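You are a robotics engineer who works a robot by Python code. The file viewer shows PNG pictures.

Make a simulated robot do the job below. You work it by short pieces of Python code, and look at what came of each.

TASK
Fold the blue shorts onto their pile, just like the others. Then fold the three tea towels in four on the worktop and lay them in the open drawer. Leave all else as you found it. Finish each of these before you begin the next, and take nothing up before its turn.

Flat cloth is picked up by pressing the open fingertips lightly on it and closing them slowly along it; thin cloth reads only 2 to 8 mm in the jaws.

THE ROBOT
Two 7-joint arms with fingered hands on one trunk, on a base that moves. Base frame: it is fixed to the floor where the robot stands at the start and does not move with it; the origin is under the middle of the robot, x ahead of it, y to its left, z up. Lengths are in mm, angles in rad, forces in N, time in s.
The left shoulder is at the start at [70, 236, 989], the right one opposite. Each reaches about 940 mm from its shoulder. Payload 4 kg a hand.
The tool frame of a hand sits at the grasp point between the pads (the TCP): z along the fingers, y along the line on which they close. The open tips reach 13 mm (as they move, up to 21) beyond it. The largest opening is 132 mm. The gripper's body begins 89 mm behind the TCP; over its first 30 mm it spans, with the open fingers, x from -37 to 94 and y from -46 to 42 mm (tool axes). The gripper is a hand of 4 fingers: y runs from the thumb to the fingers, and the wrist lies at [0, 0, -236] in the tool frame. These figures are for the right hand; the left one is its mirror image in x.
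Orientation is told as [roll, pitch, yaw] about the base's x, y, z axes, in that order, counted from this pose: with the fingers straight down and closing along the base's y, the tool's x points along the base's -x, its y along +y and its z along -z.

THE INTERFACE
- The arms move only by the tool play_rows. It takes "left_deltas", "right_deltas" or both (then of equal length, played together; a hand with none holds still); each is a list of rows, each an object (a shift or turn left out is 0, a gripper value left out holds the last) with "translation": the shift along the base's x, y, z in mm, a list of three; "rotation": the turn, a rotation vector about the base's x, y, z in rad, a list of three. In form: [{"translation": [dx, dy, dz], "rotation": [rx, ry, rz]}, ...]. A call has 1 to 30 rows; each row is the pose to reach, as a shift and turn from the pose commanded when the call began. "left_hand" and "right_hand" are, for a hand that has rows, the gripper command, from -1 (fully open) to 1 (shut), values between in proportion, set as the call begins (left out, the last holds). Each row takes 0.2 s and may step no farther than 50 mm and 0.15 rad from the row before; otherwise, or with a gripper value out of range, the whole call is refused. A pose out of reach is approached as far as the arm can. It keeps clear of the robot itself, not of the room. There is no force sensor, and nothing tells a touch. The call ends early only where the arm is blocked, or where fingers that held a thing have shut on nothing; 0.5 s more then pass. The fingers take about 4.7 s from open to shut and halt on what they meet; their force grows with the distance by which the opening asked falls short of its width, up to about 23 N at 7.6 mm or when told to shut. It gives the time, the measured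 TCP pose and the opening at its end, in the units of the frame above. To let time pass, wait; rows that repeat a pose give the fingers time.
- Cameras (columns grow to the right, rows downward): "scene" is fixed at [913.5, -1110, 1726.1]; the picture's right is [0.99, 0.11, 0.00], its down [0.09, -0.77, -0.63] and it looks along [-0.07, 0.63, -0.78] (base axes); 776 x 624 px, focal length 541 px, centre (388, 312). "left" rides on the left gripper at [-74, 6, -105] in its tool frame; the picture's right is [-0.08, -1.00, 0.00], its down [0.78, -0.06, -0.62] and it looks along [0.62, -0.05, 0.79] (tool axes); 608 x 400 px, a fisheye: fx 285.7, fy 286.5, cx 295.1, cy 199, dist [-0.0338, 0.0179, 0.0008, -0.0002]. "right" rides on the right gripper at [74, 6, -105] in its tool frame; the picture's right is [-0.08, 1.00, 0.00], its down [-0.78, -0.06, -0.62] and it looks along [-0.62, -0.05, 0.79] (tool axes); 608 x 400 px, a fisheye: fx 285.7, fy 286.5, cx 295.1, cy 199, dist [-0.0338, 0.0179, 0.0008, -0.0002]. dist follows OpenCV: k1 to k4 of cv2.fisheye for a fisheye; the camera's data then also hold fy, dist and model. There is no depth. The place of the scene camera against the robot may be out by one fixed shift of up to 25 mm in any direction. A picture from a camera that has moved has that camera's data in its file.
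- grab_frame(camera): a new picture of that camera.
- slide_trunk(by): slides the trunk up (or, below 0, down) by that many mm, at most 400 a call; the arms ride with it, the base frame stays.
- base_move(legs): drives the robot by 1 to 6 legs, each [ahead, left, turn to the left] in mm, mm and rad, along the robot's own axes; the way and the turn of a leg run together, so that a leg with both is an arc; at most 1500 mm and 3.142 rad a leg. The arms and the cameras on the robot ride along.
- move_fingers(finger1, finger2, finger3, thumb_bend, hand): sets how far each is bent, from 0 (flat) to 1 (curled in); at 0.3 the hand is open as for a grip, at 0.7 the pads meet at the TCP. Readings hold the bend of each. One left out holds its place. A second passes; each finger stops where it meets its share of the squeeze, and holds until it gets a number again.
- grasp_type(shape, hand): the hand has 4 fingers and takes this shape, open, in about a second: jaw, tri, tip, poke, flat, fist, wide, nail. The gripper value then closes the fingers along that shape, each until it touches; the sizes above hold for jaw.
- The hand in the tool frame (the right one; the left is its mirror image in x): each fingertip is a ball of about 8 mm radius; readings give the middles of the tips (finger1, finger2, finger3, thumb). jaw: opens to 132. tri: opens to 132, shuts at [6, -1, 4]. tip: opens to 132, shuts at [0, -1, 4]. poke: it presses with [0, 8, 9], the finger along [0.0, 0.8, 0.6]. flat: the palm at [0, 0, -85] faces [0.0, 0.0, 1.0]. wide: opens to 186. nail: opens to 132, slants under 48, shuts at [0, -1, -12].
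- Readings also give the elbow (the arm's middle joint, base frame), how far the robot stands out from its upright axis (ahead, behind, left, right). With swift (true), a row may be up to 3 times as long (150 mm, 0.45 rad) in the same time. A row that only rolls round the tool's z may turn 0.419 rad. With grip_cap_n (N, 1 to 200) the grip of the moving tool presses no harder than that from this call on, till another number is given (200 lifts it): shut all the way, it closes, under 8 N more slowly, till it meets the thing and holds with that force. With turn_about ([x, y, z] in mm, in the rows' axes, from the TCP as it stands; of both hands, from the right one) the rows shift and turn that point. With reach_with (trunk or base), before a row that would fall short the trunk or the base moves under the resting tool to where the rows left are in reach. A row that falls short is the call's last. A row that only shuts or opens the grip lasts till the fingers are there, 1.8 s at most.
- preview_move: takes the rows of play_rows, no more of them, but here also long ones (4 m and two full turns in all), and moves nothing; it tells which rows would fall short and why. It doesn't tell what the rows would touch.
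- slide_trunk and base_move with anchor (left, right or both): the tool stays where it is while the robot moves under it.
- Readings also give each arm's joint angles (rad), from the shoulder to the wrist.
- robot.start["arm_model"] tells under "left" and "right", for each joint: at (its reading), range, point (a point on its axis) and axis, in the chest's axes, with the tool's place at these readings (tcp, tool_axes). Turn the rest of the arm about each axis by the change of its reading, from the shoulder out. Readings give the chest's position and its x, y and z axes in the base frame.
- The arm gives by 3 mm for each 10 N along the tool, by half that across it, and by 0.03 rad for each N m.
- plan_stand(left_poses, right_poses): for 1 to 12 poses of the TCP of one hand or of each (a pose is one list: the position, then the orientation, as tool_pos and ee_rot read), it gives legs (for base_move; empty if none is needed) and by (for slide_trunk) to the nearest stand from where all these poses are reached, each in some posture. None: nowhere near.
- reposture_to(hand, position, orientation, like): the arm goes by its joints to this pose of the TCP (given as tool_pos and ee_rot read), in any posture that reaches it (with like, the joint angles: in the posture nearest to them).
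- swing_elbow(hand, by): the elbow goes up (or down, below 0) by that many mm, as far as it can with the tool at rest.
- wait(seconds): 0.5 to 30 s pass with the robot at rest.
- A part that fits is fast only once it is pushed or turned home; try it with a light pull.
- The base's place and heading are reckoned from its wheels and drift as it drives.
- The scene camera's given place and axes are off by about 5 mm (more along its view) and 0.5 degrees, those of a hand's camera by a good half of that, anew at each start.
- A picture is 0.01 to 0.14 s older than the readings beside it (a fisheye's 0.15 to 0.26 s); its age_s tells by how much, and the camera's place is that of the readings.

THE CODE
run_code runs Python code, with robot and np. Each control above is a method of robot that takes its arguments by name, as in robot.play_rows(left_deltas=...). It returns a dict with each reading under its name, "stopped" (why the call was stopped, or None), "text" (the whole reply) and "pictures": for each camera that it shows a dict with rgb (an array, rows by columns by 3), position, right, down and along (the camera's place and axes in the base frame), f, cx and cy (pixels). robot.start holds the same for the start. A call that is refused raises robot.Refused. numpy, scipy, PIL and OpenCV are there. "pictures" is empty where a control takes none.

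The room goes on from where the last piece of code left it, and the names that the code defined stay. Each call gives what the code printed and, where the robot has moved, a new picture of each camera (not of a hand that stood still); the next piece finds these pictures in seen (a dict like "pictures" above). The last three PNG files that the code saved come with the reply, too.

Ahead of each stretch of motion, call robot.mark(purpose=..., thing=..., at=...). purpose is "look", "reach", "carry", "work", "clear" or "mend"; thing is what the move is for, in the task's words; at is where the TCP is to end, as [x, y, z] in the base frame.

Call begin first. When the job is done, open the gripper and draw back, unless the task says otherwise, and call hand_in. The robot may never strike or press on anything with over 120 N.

Request:
begin()

```text
The code runs in /workdir/runs/start0.
clock: 0.0
left_tool_pos: [435.0, 213.3, 1056.7]
left_ee_rot: [0.004, -0.002, -0.002]
left_finger_gap: 131.8
left_shape: jaw
left_bend: [0.3, 0.3, 0.3, 0.3]
left_fingertips: [[-22.7, 73.7, 5.5], [-0.2, 74.2, 6.1], [23.3, 73.2, 5.8], [0.0, -75.9, 4.4]]
left_joint angles: [2.939, 0.368, -2.417, 1.709, -1.461, 1.155, -2.318]
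left_elbow: [159.9, 340.9, 1308.8]
right_tool_pos: [437.2, -206.8, 1045.1]
right_ee_rot: [0.002, -0.004, 0.004]
right_finger_gap: 132.0
right_shape: jaw
right_bend: [0.3, 0.3, 0.3, 0.3]
right_fingertips: [[22.5, 74.1, 5.5], [-0.3, 73.7, 5.3], [-22.7, 75.0, 4.9], [0.7, -74.9, 4.2]]
right_joint angles: [2.897, 0.408, -2.349, 1.735, -1.463, 1.107, 0.885]
right_elbow: [171.1, -353.0, 1301.1]
trunk travel left (down, up): [-468.0, 472.0]
robot x, y, heading: [-1.3, 0.6, 0.001]
stands out: [540.0, 290.0, 420.0, 430.0]
chest position: [2.4, -0.1, 988.3]
chest axes: [[1.0, 0.0, -0.0025], [0.0, 1.0, 0.0], [0.0025, 0.0, 1.0]]
at 0 s; pictures: scene, right, left
```

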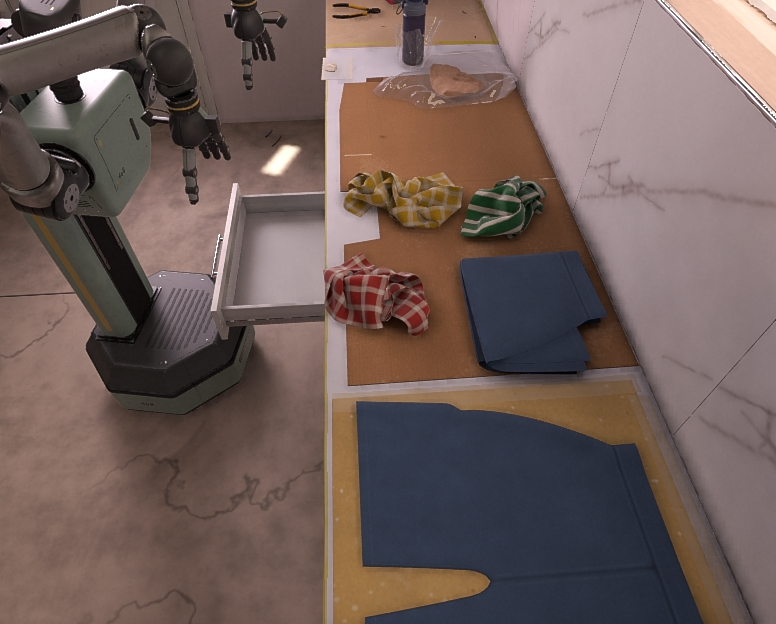

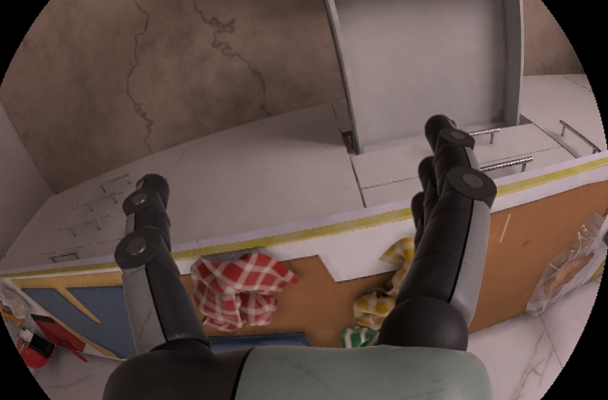

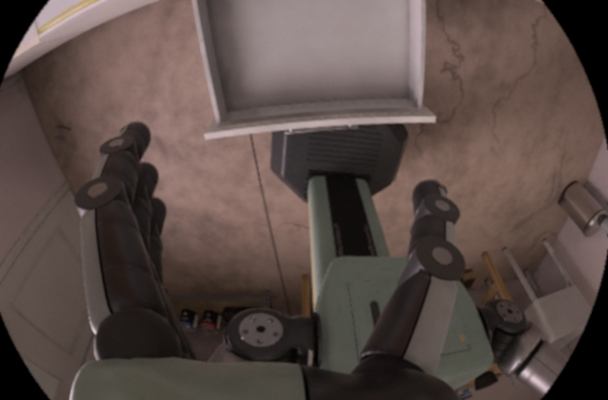

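```python
import numpy as np, cv2, json
from PIL import Image
st=robot.start
print(st.keys())
for k,v in st['pictures'].items():
    print(k,{a:(b if a!='rgb' else b.shape) for a,b in v.items()})
print(json.dumps(st['arm_model'],default=str))
im=st['pictures']['scene']['rgb']
Image.fromarray(im).resize((776*2,624*2),Image.LANCZOS).save('s.png')
Image.fromarray(im[150:400,300:660]).resize((360*4,250*4),Image.LANCZOS).save('s2.png')
print([m for m in dir(robot) if not m.startswith('_')])
```

```text
dict_keys(['stopped', 'text', 'clock', 'left_tool_pos', 'left_ee_rot', 'left_finger_gap', 'left_shape', 'left_bend', 'left_fingertips', 'left_joint angles', 'left_elbow', 'right_tool_pos', 'right_ee_rot', 'right_finger_gap', 'right_shape', 'right_bend', 'right_fingertips', 'right_joint angles', 'right_elbow', 'trunk travel left (down, up)', 'robot x, y, heading', 'stands out', 'chest position', 'chest axes', 'pictures', 'arm_model'])
scene {'position': array([  913.5, -1110. ,  1726.1]), 'right': array([0.9938, 0.1113, 0.    ]), 'down': array([ 0.0864, -0.771 , -0.6309]), 'along': array([-0.0702,  0.627 , -0.7758]), 'f': 540.6, 'cx': 388.0, 'cy': 312.0, 'age_s': 0.121, 'rgb': (624, 776, 3)}
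right {'position': array([ 363. , -201.7, 1150.4]), 'right': array([0.0745, 0.9972, 0.0027]), 'down': array([ 0.7817, -0.06  ,  0.6208]), 'along': array([ 0.6193, -0.0441, -0.7839]), 'f': 285.7, 'cx': 295.1, 'cy': 199.0, 'fy': 286.5, 'dist': array([-0.0338,  0.0179,  0.0008, -0.0002]), 'model': 'fisheye', 'age_s': 0.221, 'rgb': (400, 608, 3)}
left {'position': array([ 509. ,  219.5, 1162.9]), 'right': array([ 0.0761, -0.9971, -0.0031]), 'down': array([-0.7865, -0.0619,  0.6145]), 'along': array([-0.6129, -0.0443, -0.7889]), 'f': 285.7, 'cx': 295.1, 'cy': 199.0, 'fy': 286.5, 'dist': array([-0.0338,  0.0179,  0.0008, -0.0002]), 'model': 'fisheye', 'age_s': 0.213, 'rgb': (400, 608, 3)}
{"left": {"at": [2.93896, 0.36739, -2.41676, 1.70798, -1.46119, 1.15558, -2.31797], "range": [[-1.15192, 2.96706], [-0.40143, 2.56563], [-2.56563, 2.56563], [0.03491, 2.51327], [-1.46608, 1.46608], [-2.00713, 2.00713], [-3.00197, 3.00197]], "point": [[67.5, 162.3, 0.4], [67.5, 235.5, 0.4], [86.8, 272.9, 95.8], [156.5, 340.9, 320.8], [375.2, 163.9, 338.0], [428.2, 212.7, 306.9], [428.5, 212.9, 251.9]], "axis": [[0.0, -1.0, 0.0], [-0.9801, 0.0, 0.1987], [-0.1855, -0.3592, -0.9147], [0.5963, 0.6987, -0.3953], [-0.2906, -0.2712, -0.9176], [-0.6786, 0.7345, -0.0021], [-0.0063, -0.0029, 1.0]], "slides": [false, false, false, false, false, false, false], "tcp": [429.7, 213.4, 70.5], "tool_axes": [[-1.0, 0.0012, -0.0063], [0.0012, 1.0, 0.0029], [0.0063, 0.0029, -1.0]]}, "right": {"at": [2.89777, 0.40858, -2.34886, 1.73538, -1.46276, 1.10602, 0.88401], "range": [[-1.15192, 2.96706], [-0.40143, 2.56563], [-2.56563, 2.56563], [0.03491, 2.51327], [-1.46608, 1.46608], [-2.00713, 2.00713], [-3.00197, 3.00197]], "point": [[67.5, -162.3, 0.4], [67.5, -235.5, 0.4], [90.4, -276.9, 93.3], [167.2, -353.0, 313.3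], [374.9, -163.0, 330.1], [429.6, -207.3, 295.4], [430.1, -207.2, 240.4]], "axis": [[0.0, -1.0, 0.0], [0.971, 0.0, -0.239], [0.2194, -0.3973, 0.8911], [-0.625, 0.6441, 0.441], [0.3392, -0.2847, 0.8966], [0.6316, 0.7753, 0.0073], [0.0092, 0.0019, -1.0]], "slides": [false, false, false, false, false, false, false], "tcp": [431.8, -206.8, 59.0], "tool_axes": [[-1.0, -0.0031, -0.0092], [-0.0031, 1.0, 0.0018], [0.0092, 0.0019, -1.0]]}}
['Refused', 'start']
at 0 s; pictures: s.png, s2.png
```

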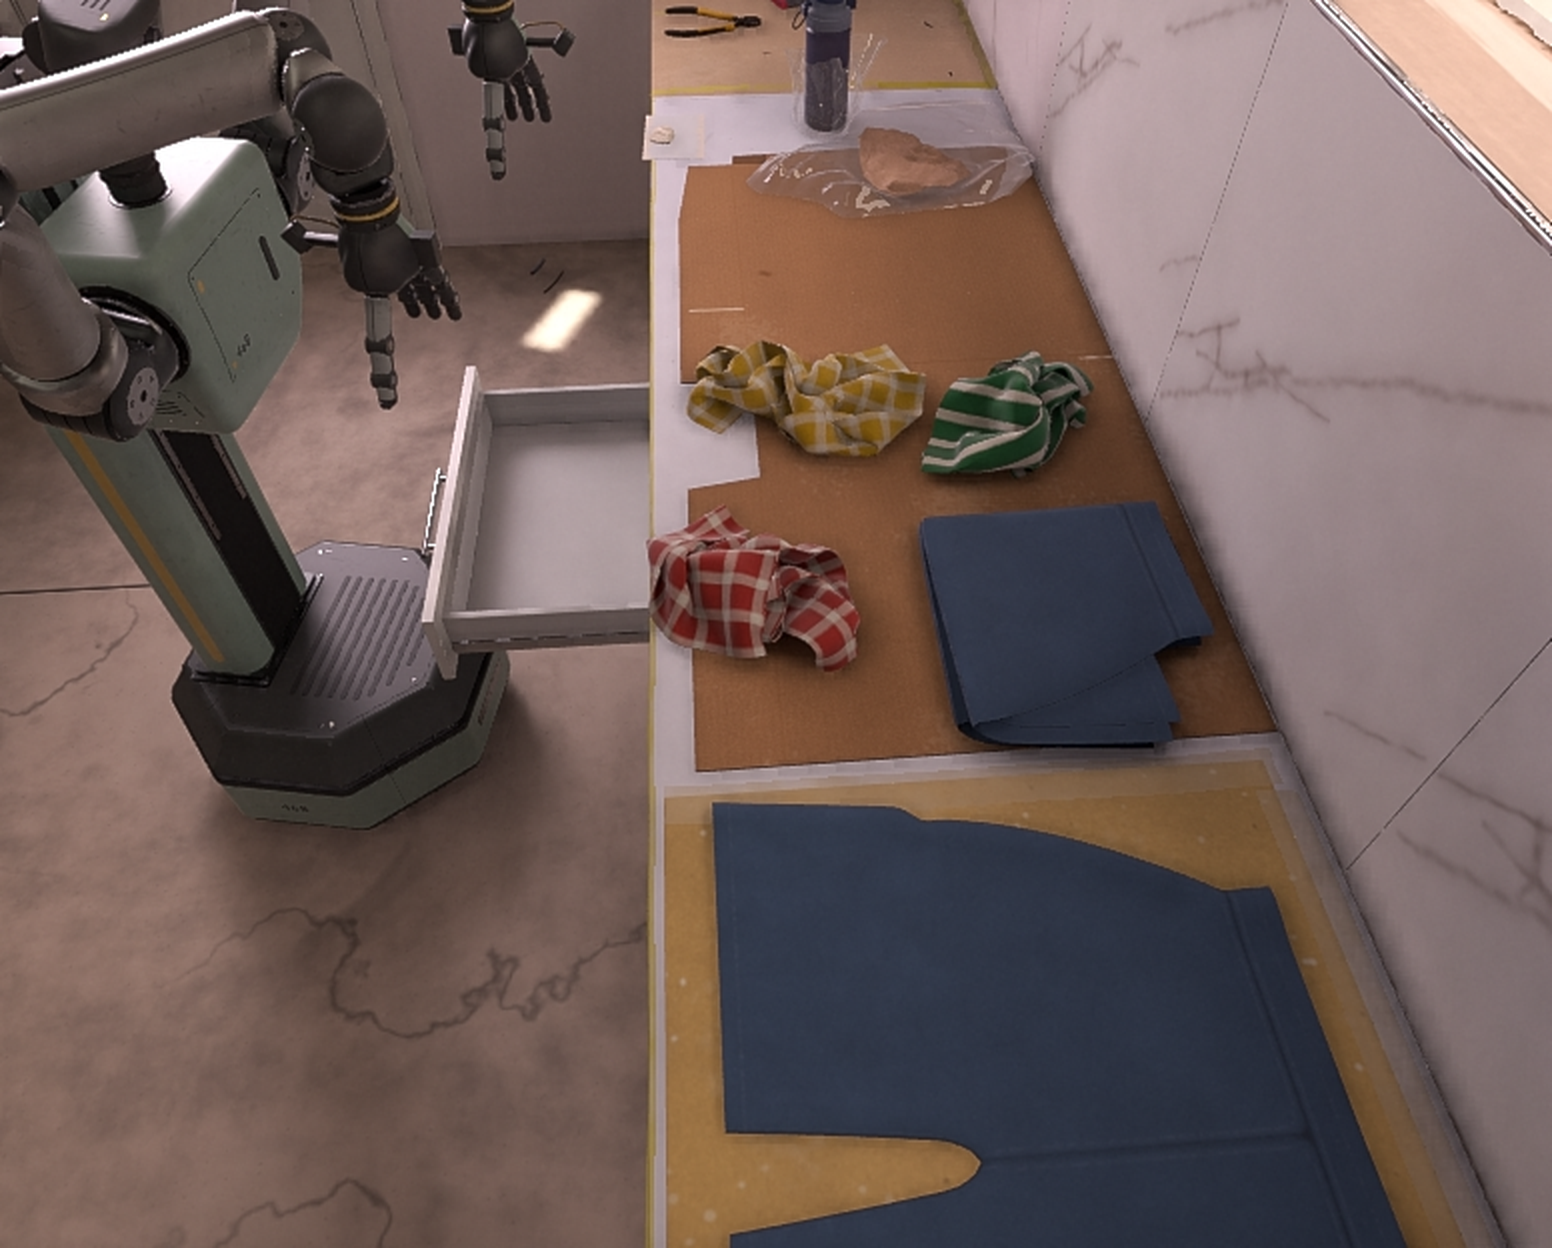

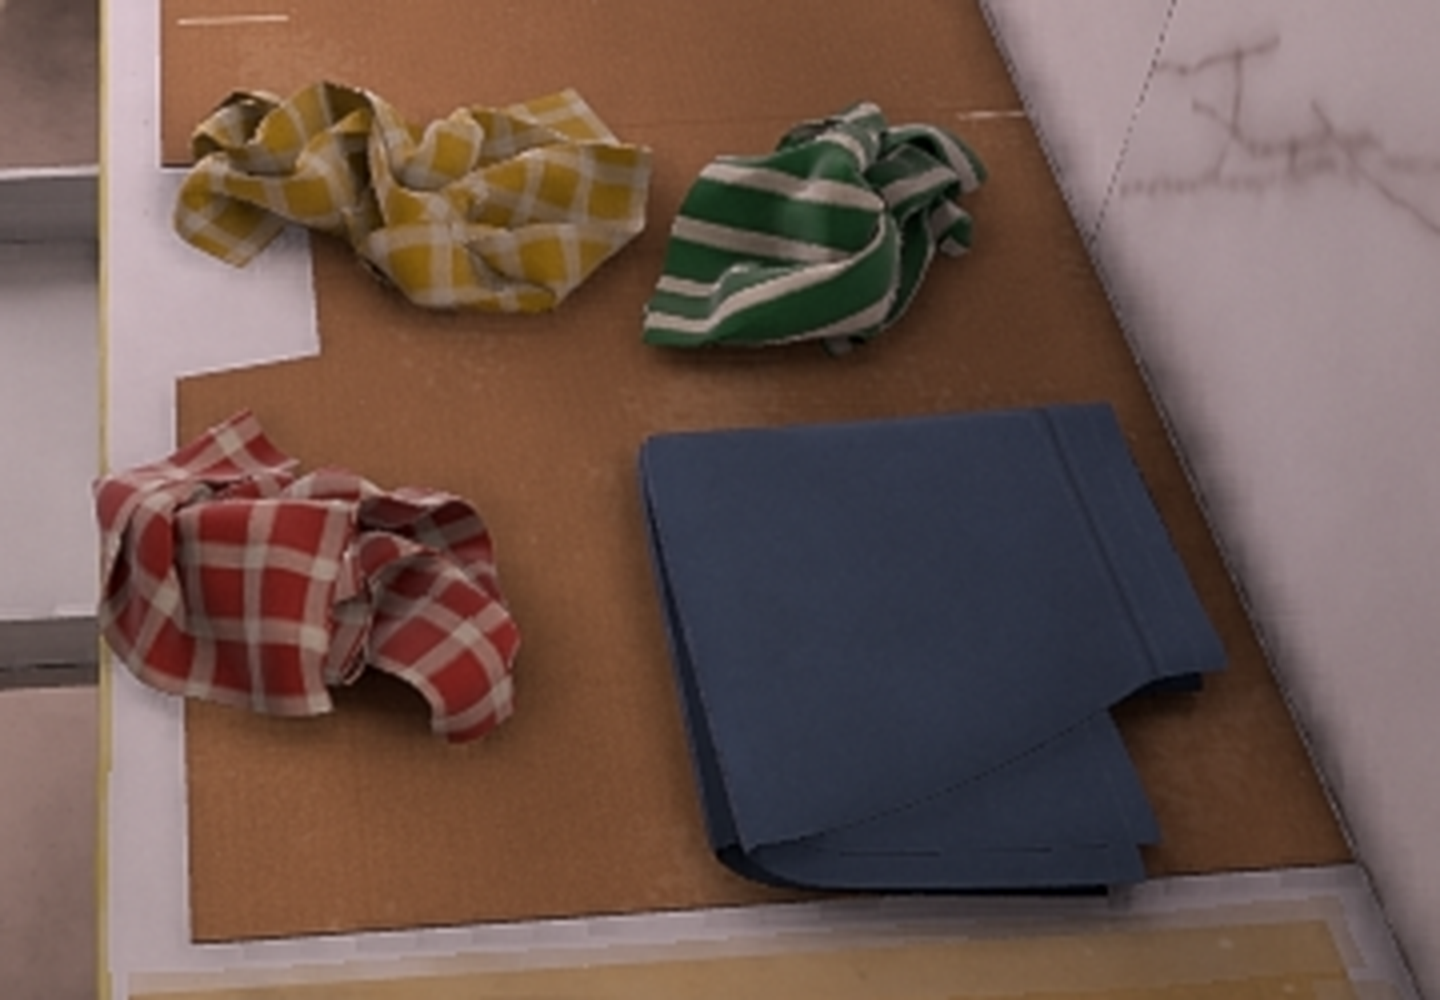

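```python
from scipy.spatial.transform import Rotation as Rot
def ray(c,u,v):
    x=(u-c['cx'])/c['f']; y=(v-c['cy'])/c.get('fy',c['f'])
    if c.get('model')=='fisheye':
        td=np.hypot(x,y); k=c['dist']; t=td
        for _ in range(20):
            t2=t*t
            t=t-(t*(1+k[0]*t2+k[1]*t2**2+k[2]*t2**3+k[3]*t2**4)-td)/(1+3*k[0]*t2+5*k[1]*t2**2+7*k[2]*t2**3+9*k[3]*t2**4)
        s=np.sin(t)/max(td,1e-9)
        d=x*s*np.array(c['right'])+y*s*np.array(c['down'])+np.cos(t)*np.array(c['along'])
    else:
        d=x*np.array(c['right'])+y*np.array(c['down'])+np.array(c['along'])
    return np.array(c['position'],float),d/np.linalg.norm(d)
def proj(c,P):
    P=np.asarray(P,float)-np.array(c['position'])
    X=P@np.array(c['right']);Y=P@np.array(c['down']);Z=P@np.array(c['along'])
    if c.get('model')=='fisheye':
        r=np.hypot(X,Y);t=np.arctan2(r,Z);k=c['dist'];t2=t*t
        td=t*(1+k[0]*t2+k[1]*t2**2+k[2]*t2**3+k[3]*t2**4)
        return np.stack([c['cx']+c['f']*td*X/np.maximum(r,1e-9),c['cy']+c['fy']*td*Y/np.maximum(r,1e-9)],-1)
    Z=np.where(Z>1e-6,Z,1e-6)
    return np.stack([c['cx']+c['f']*X/Z,c['cy']+c['f']*Y/Z],-1)
def onz(c,u,v,z):
    o,d=ray(c,u,v); return o+d*(z-o[2])/d[2]
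def tri(*obs):
    A=np.zeros((3,3));b=np.zeros(3);rs=[]
    for c,u,v in obs:
        o,d=ray(c,u,v);M=np.eye(3)-np.outer(d,d);A+=M;b+=M@o;rs.append((o,M))
    p=np.linalg.solve(A,b)
    return p.round(1),[round(float(np.linalg.norm(M@(p-o))),1) for o,M in rs]
def ortho(c,z,x0,x1,y0,y1,s=1.0,grid=50,gain=1.0):
    # picture: up = +x, left = +y
    W=int((y1-y0)*s);H=int((x1-x0)*s)
    Y,X=np.meshgrid(y1-np.arange(W)/s,x1-np.arange(H)/s)
    uv=proj(c,np.stack([X,Y,np.full_like(X,z)],-1)).astype(np.float32)
    im=cv2.remap(np.ascontiguousarray(c['rgb']),uv[...,0],uv[...,1],cv2.INTER_CUBIC)
    im=np.clip(im*float(gain),0,255).astype(np.uint8)
    if grid:
        ov=im.copy()
        for x in range(int(np.ceil(x0/grid)*grid),int(x1)+1,grid):
            r=int(round((x1-x)*s));cv2.line(ov,(0,r),(W,r),(255,255,255),1)
        for y in range(int(np.ceil(y0/grid)*grid),int(y1)+1,grid):
            r=int(round((y1-y)*s));cv2.line(ov,(r,0),(r,H),(255,255,255),1)
        im=cv2.addWeighted(ov,0.25,im,0.75,0)
        for x in range(int(np.ceil(x0/grid)*grid),int(x1)+1,grid):
            cv2.putText(im,str(x),(2,int((x1-x)*s)-2),0,0.42,(0,255,255),1)
        for y in range(int(np.ceil(y0/grid)*grid),int(y1)+1,grid):
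            cv2.putText(im,str(y),(int((y1-y)*s)+2,12),0,0.42,(0,255,255),1)
    return im
def save(im,n): Image.fromarray(im).save(n)
def crop(c,u0,u1,v0,v1,k,n=None,gain=1.0,tick=20):
    im=cv2.resize(np.ascontiguousarray(c['rgb'][v0:v1,u0:u1]),None,fx=k,fy=k,interpolation=cv2.INTER_CUBIC)
    im=np.clip(im*float(gain),0,255).astype(np.uint8)
    if tick:
        for u in range(int(np.ceil(u0/tick)*tick),u1,tick):
            p=int((u-u0+.5)*k);cv2.line(im,(p,0),(p,8),(0,255,255),1);cv2.putText(im,str(u),(p-12,20),0,0.38,(0,255,255),1)
        for v in range(int(np.ceil(v0/tick)*tick),v1,tick):
            p=int((v-v0+.5)*k);cv2.line(im,(0,p),(8,p),(0,255,255),1);cv2.putText(im,str(v),(10,p+4),0,0.38,(0,255,255),1)
    if n: save(im,n)
    return im
S0=st['pictures']['scene'];R0=st['pictures']['right'];L0=st['pictures']['left']
crop(R0,0,608,150,400,3,'r.png',1.3)
crop(L0,0,608,0,400,2,'l.png',1.3)
print(tri((S0,379.5,239),(R0,334,281)), tri((S0,344.5,244.5),(R0,318,255)))
```

```text
(array([ 791.6, -167.8,  844.8]), [8.6, 8.6]) (array([ 713.2, -196.3,  845.5]), [9.0, 9.0])
at 0 s; pictures: r.png, l.png
```

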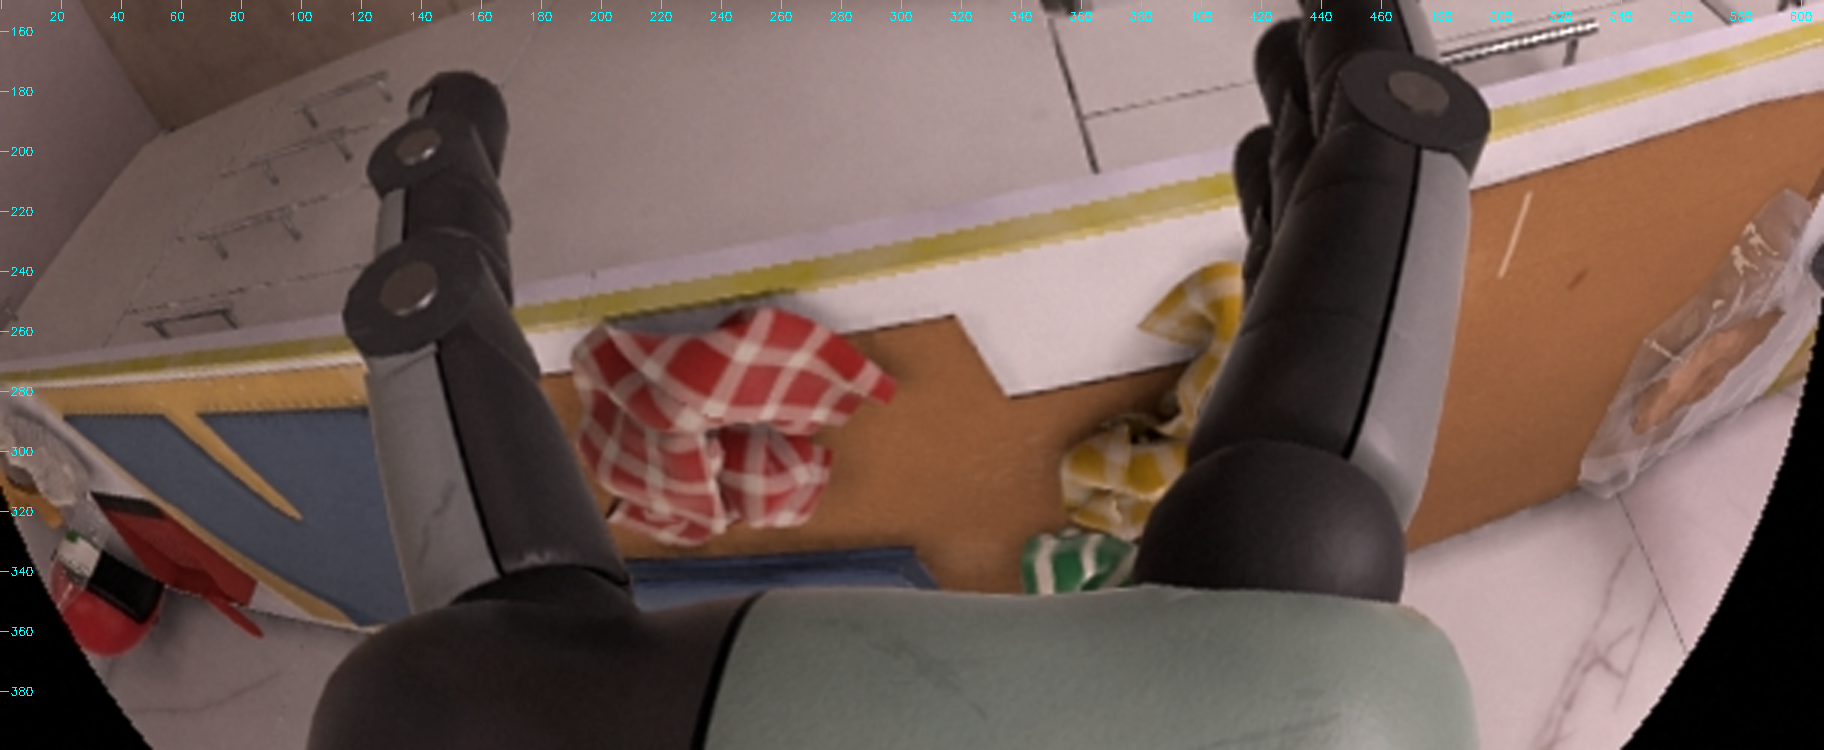

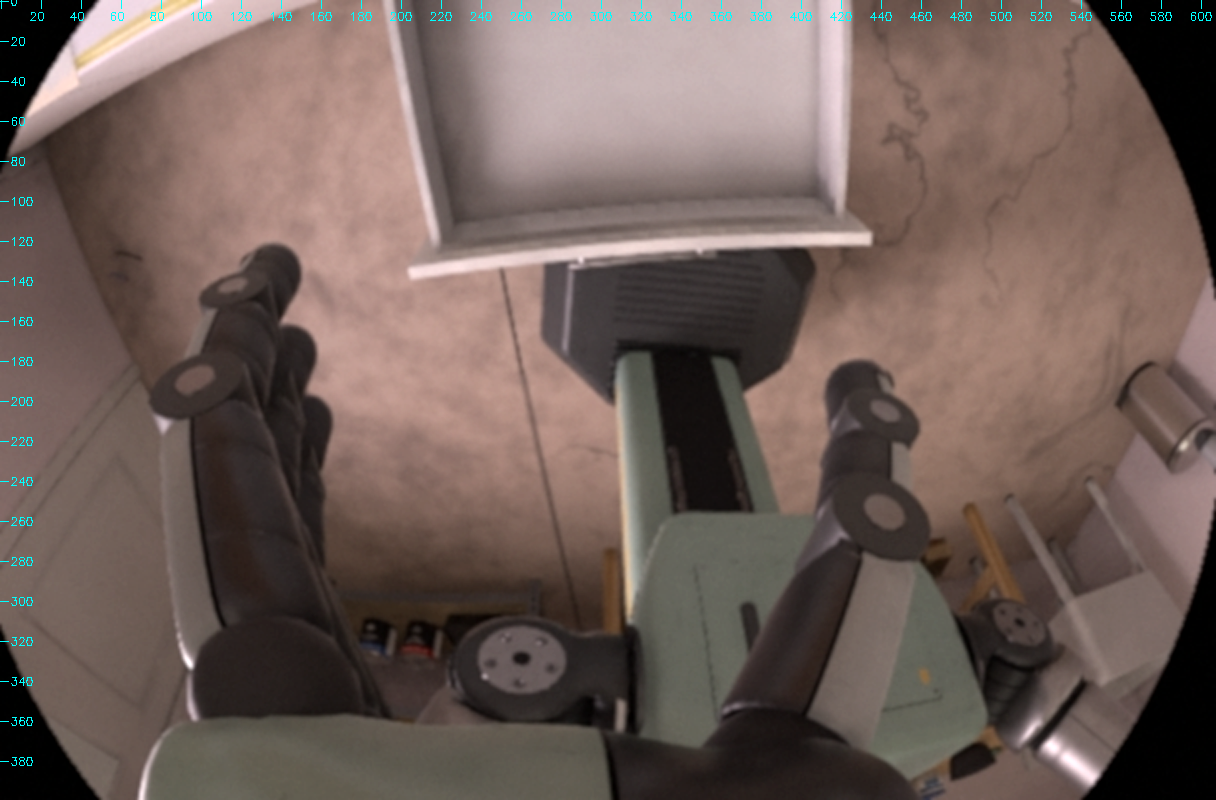

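```python
R00=np.diag([-1.,1,-1])
def Rtool(rpy): return Rot.from_euler('xyz',rpy).as_matrix()@R00
def tips(r,h): return np.array(r[h+'_tool_pos'])+np.array(r[h+'_fingertips'])@Rtool(r[h+'_ee_rot']).T
for h in('left','right'):
    print(tips(st,h).round(1),proj(S0,tips(st,h)).round(1))
    print('own cam',proj(st['pictures'][h],tips(st,h)).round(1))
crop(S0,150,310,0,220,6,'a.png',1.6,10)
crop(S0,200,400,140,350,6,'b.png',1.2,10)
crop(R0,300,608,0,200,5,'c.png',1.3,10)
```

```text
[[ 457.9  287.  1051.5]
 [ 435.4  287.5 1050.9]
 [ 411.9  286.6 1051.1]
 [ 434.9  137.4 1052. ]] [[275.7  51. ]
 [267.5  50.8]
 [258.7  50.4]
 [252.   78.7]]
own cam [[143.2 129.3]
 [150.9 169.1]
 [161.1 205.5]
 [439.9 190. ]]
[[ 414.4 -132.8 1039.7]
 [ 437.2 -133.1 1039.9]
 [ 459.6 -131.7 1040.4]
 [ 436.8 -281.7 1040.7]] [[210.6 145.5]
 [220.7 146.2]
 [230.9 146.3]
 [197.8 188.7]]
own cam [[450.1 128.7]
 [441.2 169.8]
 [434.8 204.6]
 [152.2 188.3]]
at 0 s; pictures: a.png, b.png, c.png
```

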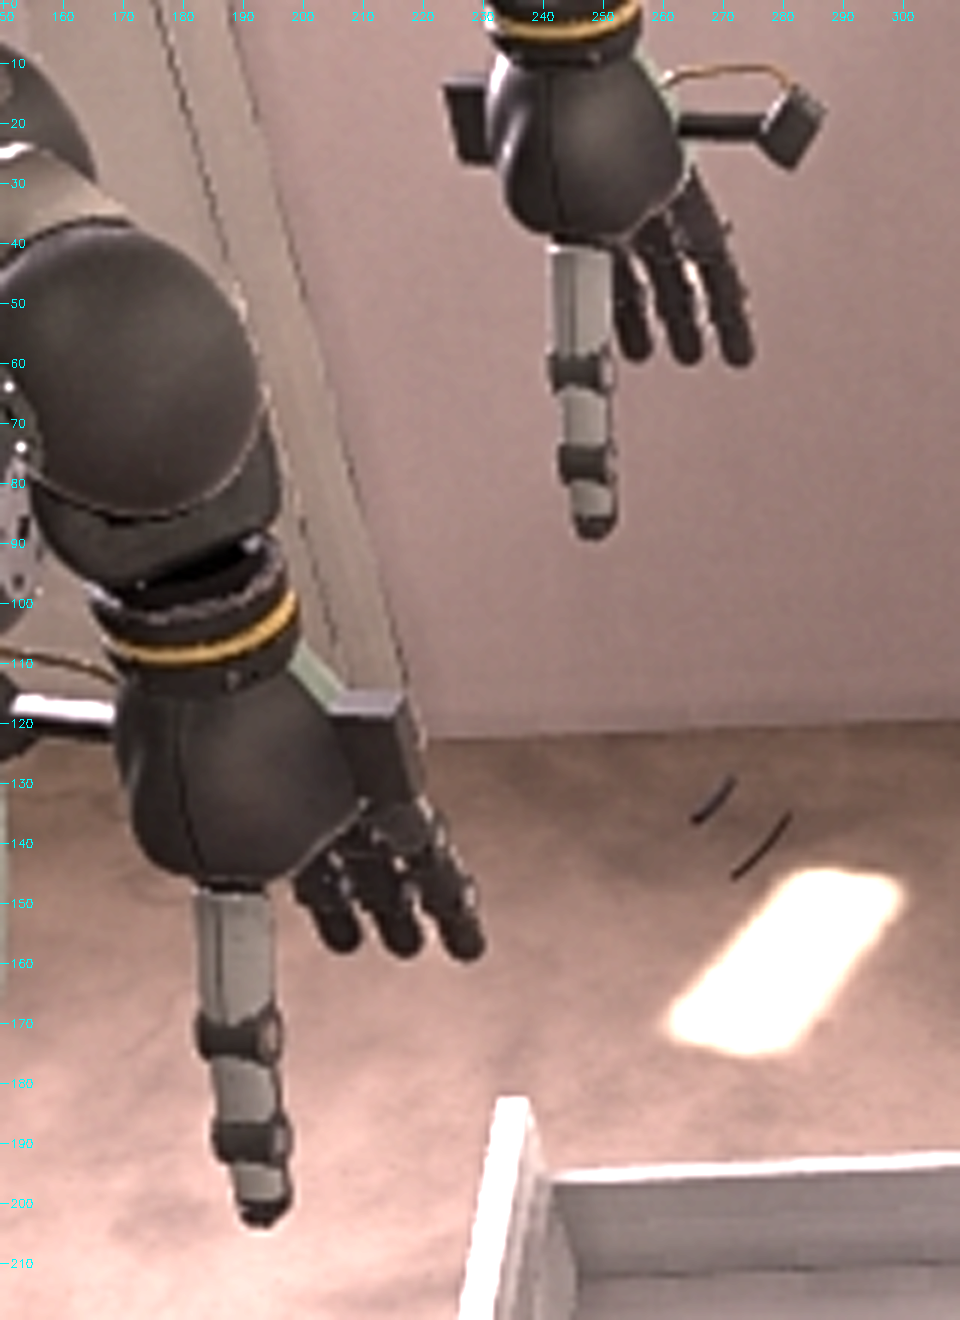

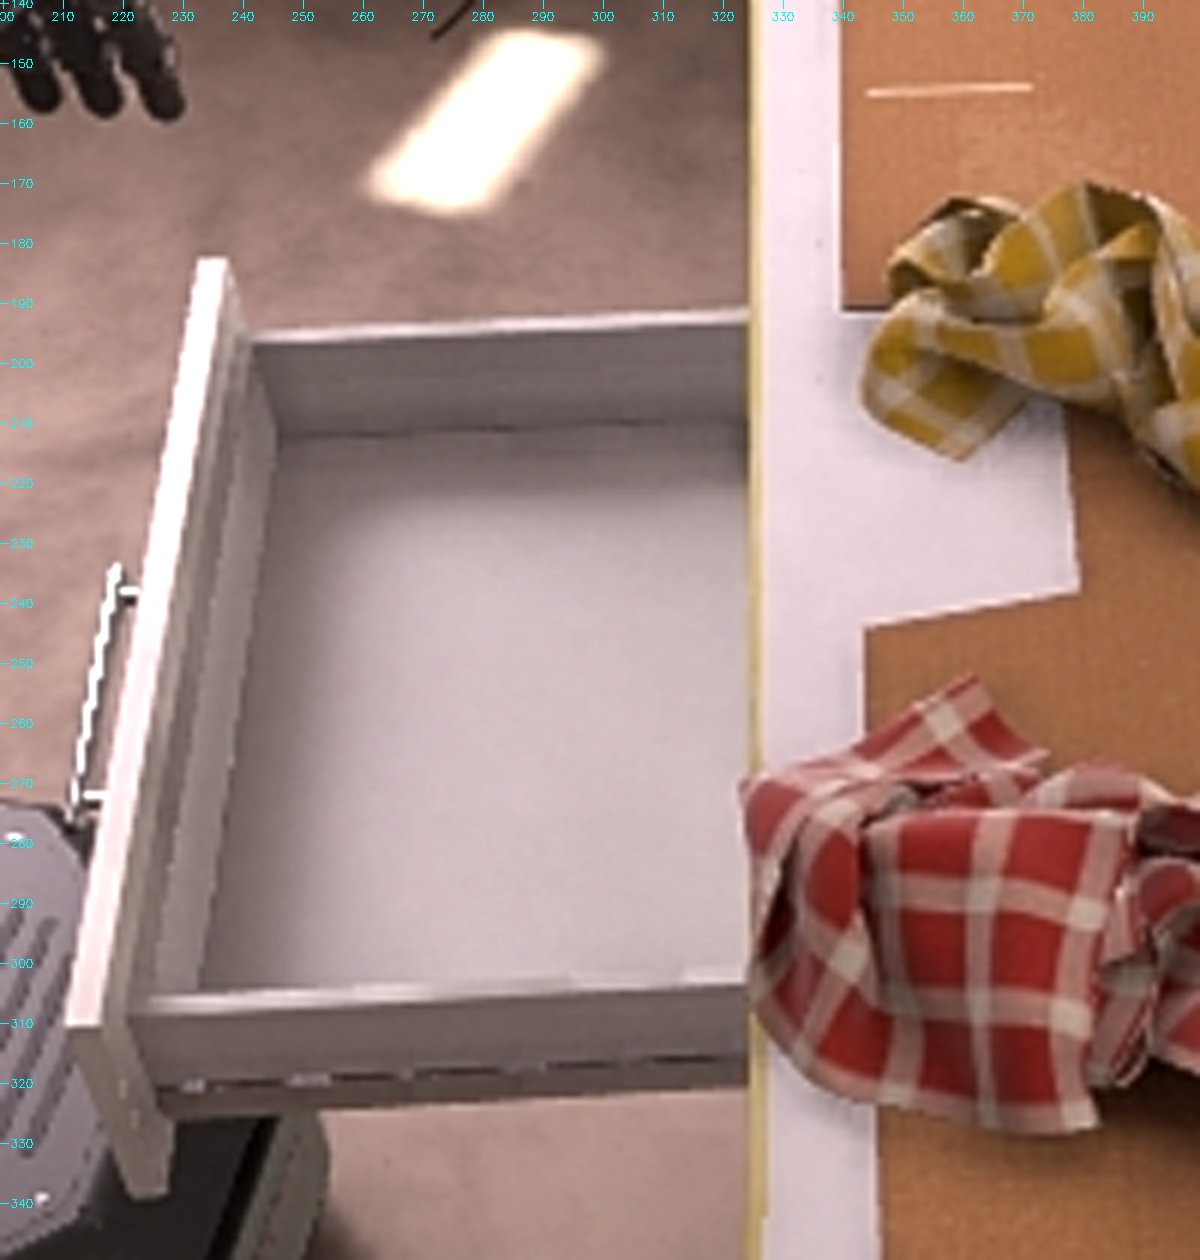

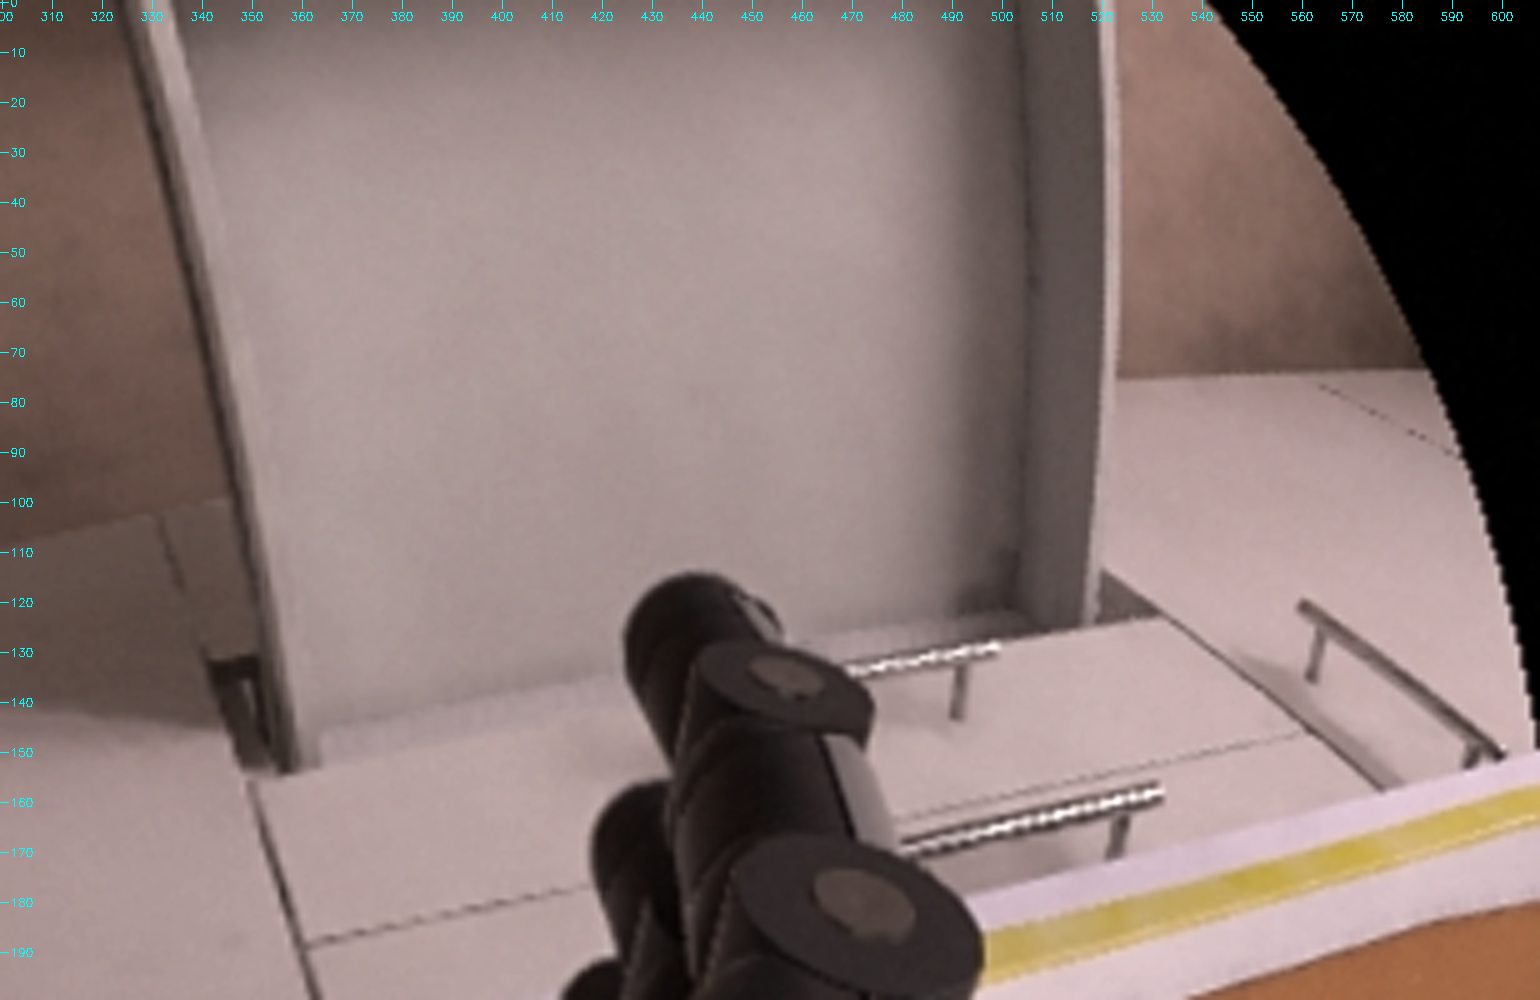

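```python
from scipy.optimize import least_squares
def adj(c,p):
    c=dict(c);R=Rot.from_rotvec(p[3:6]).as_matrix()
    c['position']=np.array(c['position'])+p[:3]
    for k in('right','down','along'): c[k]=R@np.array(c[k])
    return c
known=list(zip(list(tips(st,'left'))+list(tips(st,'right')),[(272.5,57.5),(263.7,57.2),(255.3,56.8),(248.2,86.2),(206.8,155),(216.8,156),(227,156.5),(193,200.3)]))
tab=[((379.3,238.2),(336.5,281.3)),((343.7,244.3),(317.5,255)),((344.5,155),(509.5,214)),((371.3,154),(500,241)),((490,581),(100,322.5)),((363,566),(66,287.5)),((365.5,617),(55,287.5)),((382,136),(525,242))]
lf=[((232.7,182.7),(205.5,138.5)),((210.5,310),(435.5,122))]
def res(p):
    S=adj(S0,p[:6]);R=adj(R0,p[6:12]);L=adj(L0,p[12:18]);z=p[18];r=[]
    for P,uv in known: r+=list((proj(S,P)-uv)/2)
    for a,b in tab: r+=list((proj(R,onz(S,*a,z))-b)/1)
    for a,b in lf: r+=list(proj(L,onz(S,*a,p[19]))-b)
    r+=list(p[:3]/15)+list(p[3:6]/0.007)+list(p[6:9]/4)+list(p[9:12]/0.007)+list(p[12:15]/4)+list(p[15:18]/.007)
    return np.array(r)
p0=np.zeros(20);p0[18]=850;p0[19]=550
o=least_squares(res,p0);print(o.x.round(4),res(o.x).round(1))
print(np.sqrt(np.diag(np.linalg.inv(o.jac.T@o.jac))).round(3))
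PS=o.x[:6];ZT=o.x[18]
S=adj(S0,PS)
save(ortho(S,ZT,550,1400,-1250,600,1.0,gain=1.3),'o.png')
save(ortho(adj(R0,o.x[6:12]),ZT,550,1400,-1700,100,1.0,gain=1.3),'o2.png')
```

```text
[ 3.045600e+00  2.143400e+01  6.513400e+00  8.000000e-04  1.400000e-03
 -2.100000e-03 -1.723100e+00  9.462000e-01  3.103000e+00 -4.000000e-04
 -2.600000e-03 -4.200000e-03 -3.510000e-02 -5.879000e-01 -1.321200e+00
  7.000000e-04 -7.000000e-04  4.100000e-03  8.582096e+02  5.244760e+02] [-0.1  0.3  0.1  0.3 -0.1  0.3  0.   0.1 -0.2 -0.1 -0.1 -0.3 -0.1 -0.5
  0.1 -0.7 -0.9  0.9  1.2  0.3 -0.4 -0.5 -0.2 -0.1  0.3 -0.2 -0.6 -0.4
 -0.3 -0.   0.6 -0.1  0.4  0.3 -0.2 -0.4  0.2  1.4  0.4  0.1  0.2 -0.3
 -0.4  0.2  0.8 -0.1 -0.4 -0.6 -0.  -0.1 -0.3  0.1 -0.1  0.6]
[7.463e+00 8.196e+00 8.911e+00 4.000e-03 5.000e-03 4.000e-03 2.901e+00
 3.494e+00 2.864e+00 3.000e-03 6.000e-03 4.000e-03 3.443e+00 3.883e+00
 3.525e+00 7.000e-03 5.000e-03 5.000e-03 4.541e+00 7.364e+00]
at 0 s; pictures: o.png, o2.png
```

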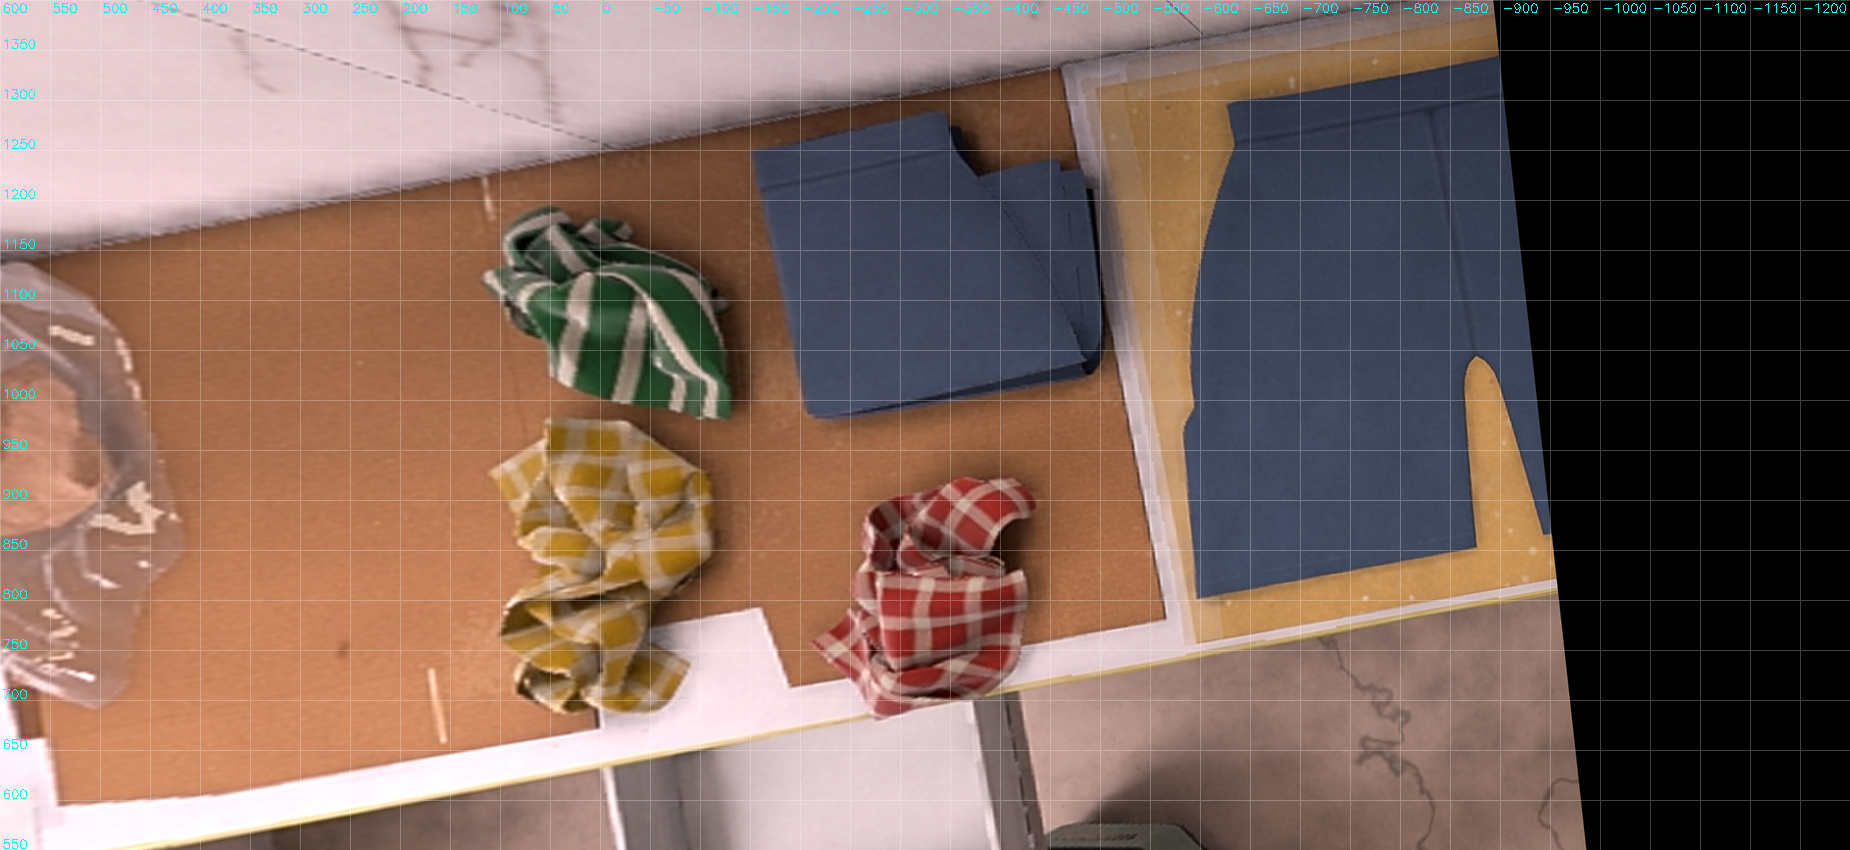

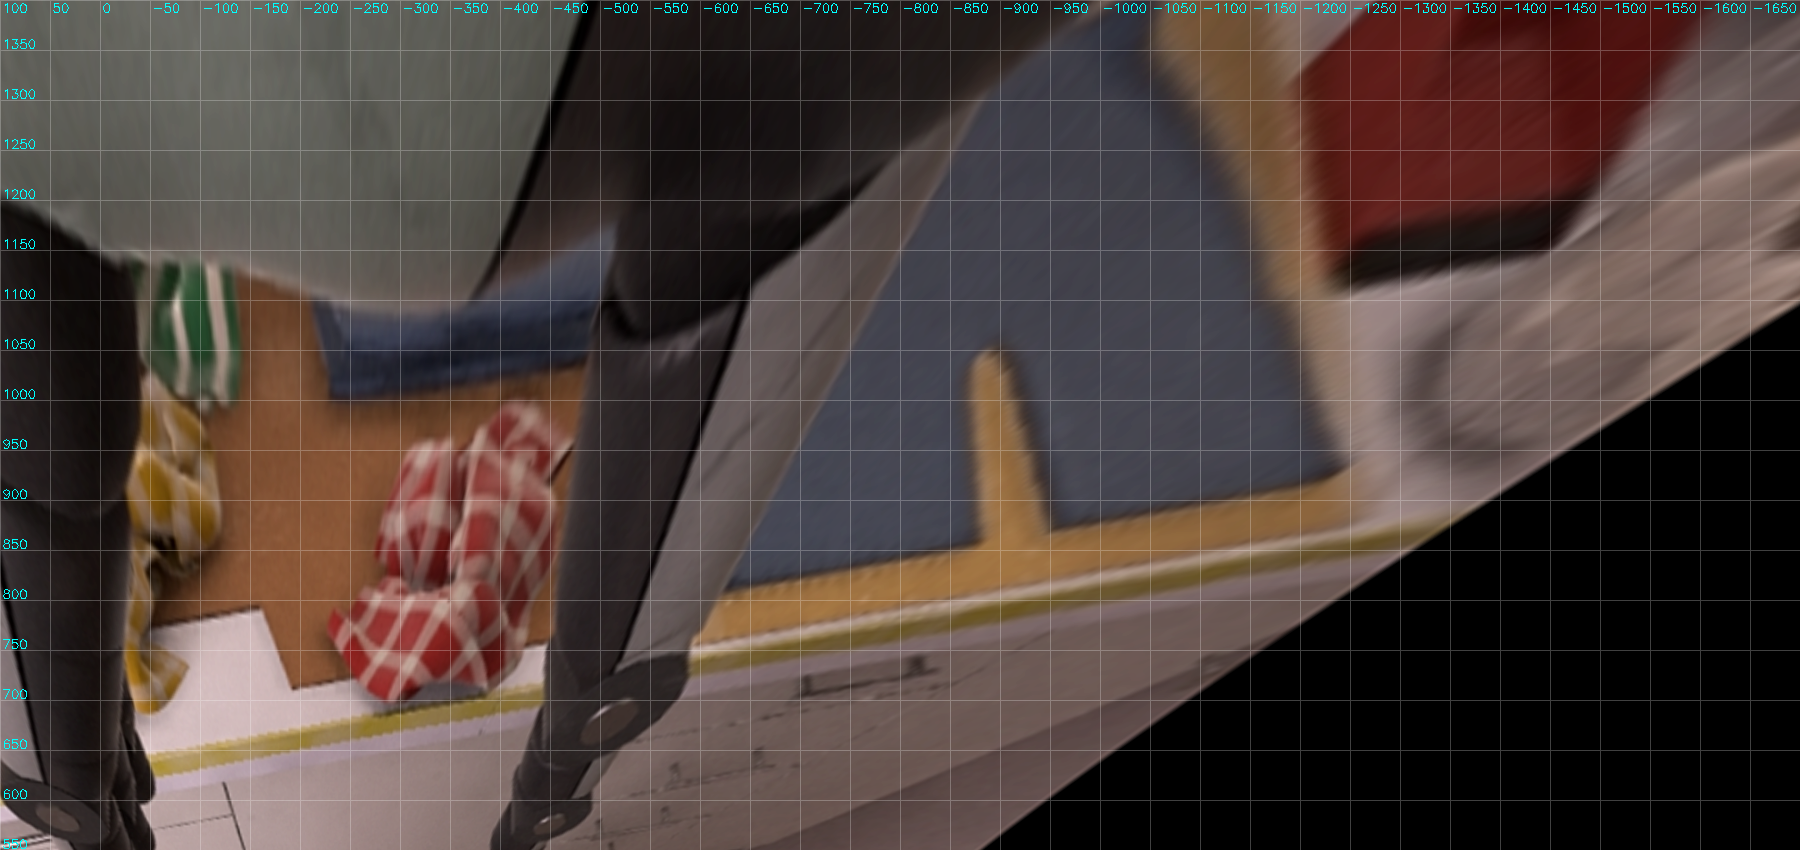

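```python
TH=np.radians(10.38)
RW=Rot.from_euler('z',TH).as_matrix()   # worktop axes in base frame
def W2B(p): return np.asarray(p,float)@RW.T
def B2W(p): return np.asarray(p,float)@RW
def camW(c):
    c=dict(c)
    for k in('position','right','down','along'): c[k]=B2W(c[k])
    return c
SW=camW(S)
save(ortho(SW,ZT,550,1300,-1200,500,1.0,gain=1.3),'o.png')
save(ortho(SW,ZT+25,880,1250,-760,-320,3.0,gain=2.0,grid=50),'o2.png')
crop(S0,450,620,240,385,9,'a.png',2.2,10)
for n,uv,z in [('drawer front L top',(232.7,182.7),524),('drawer front R top',(210.5,310),524),('edge',(325,600),ZT),('edge',(325,100),ZT),('wall',(640,367),ZT),('wall',(556,178),ZT),
  ('hem L out',(356.5,401.5),ZT),('hem L in',(363,566),ZT),('hem R in',(365.5,617),ZT),('crotch',(490,581),ZT),('waist L',(635,443.5),ZT),('waist c',(653,568),ZT)]:
    print(n,onz(SW,*uv,z).round())
```

```text
drawer front L top [262. 383. 524.]
drawer front R top [ 263. -209.  524.]
edge [  625. -1058.   858.]
edge [623. 325. 858.]
wall [1229. -697.  858.]
wall [1225. -107.  858.]
hem L out [ 682. -733.  858.]
hem L in [  682. -1016.   858.]
hem R in [  683. -1084.   858.]
crotch [  869. -1050.   858.]
waist L [1163. -851.  858.]
waist c [ 1117. -1050.   858.]
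at 0 s; pictures: o.png, o2.png, a.png
```

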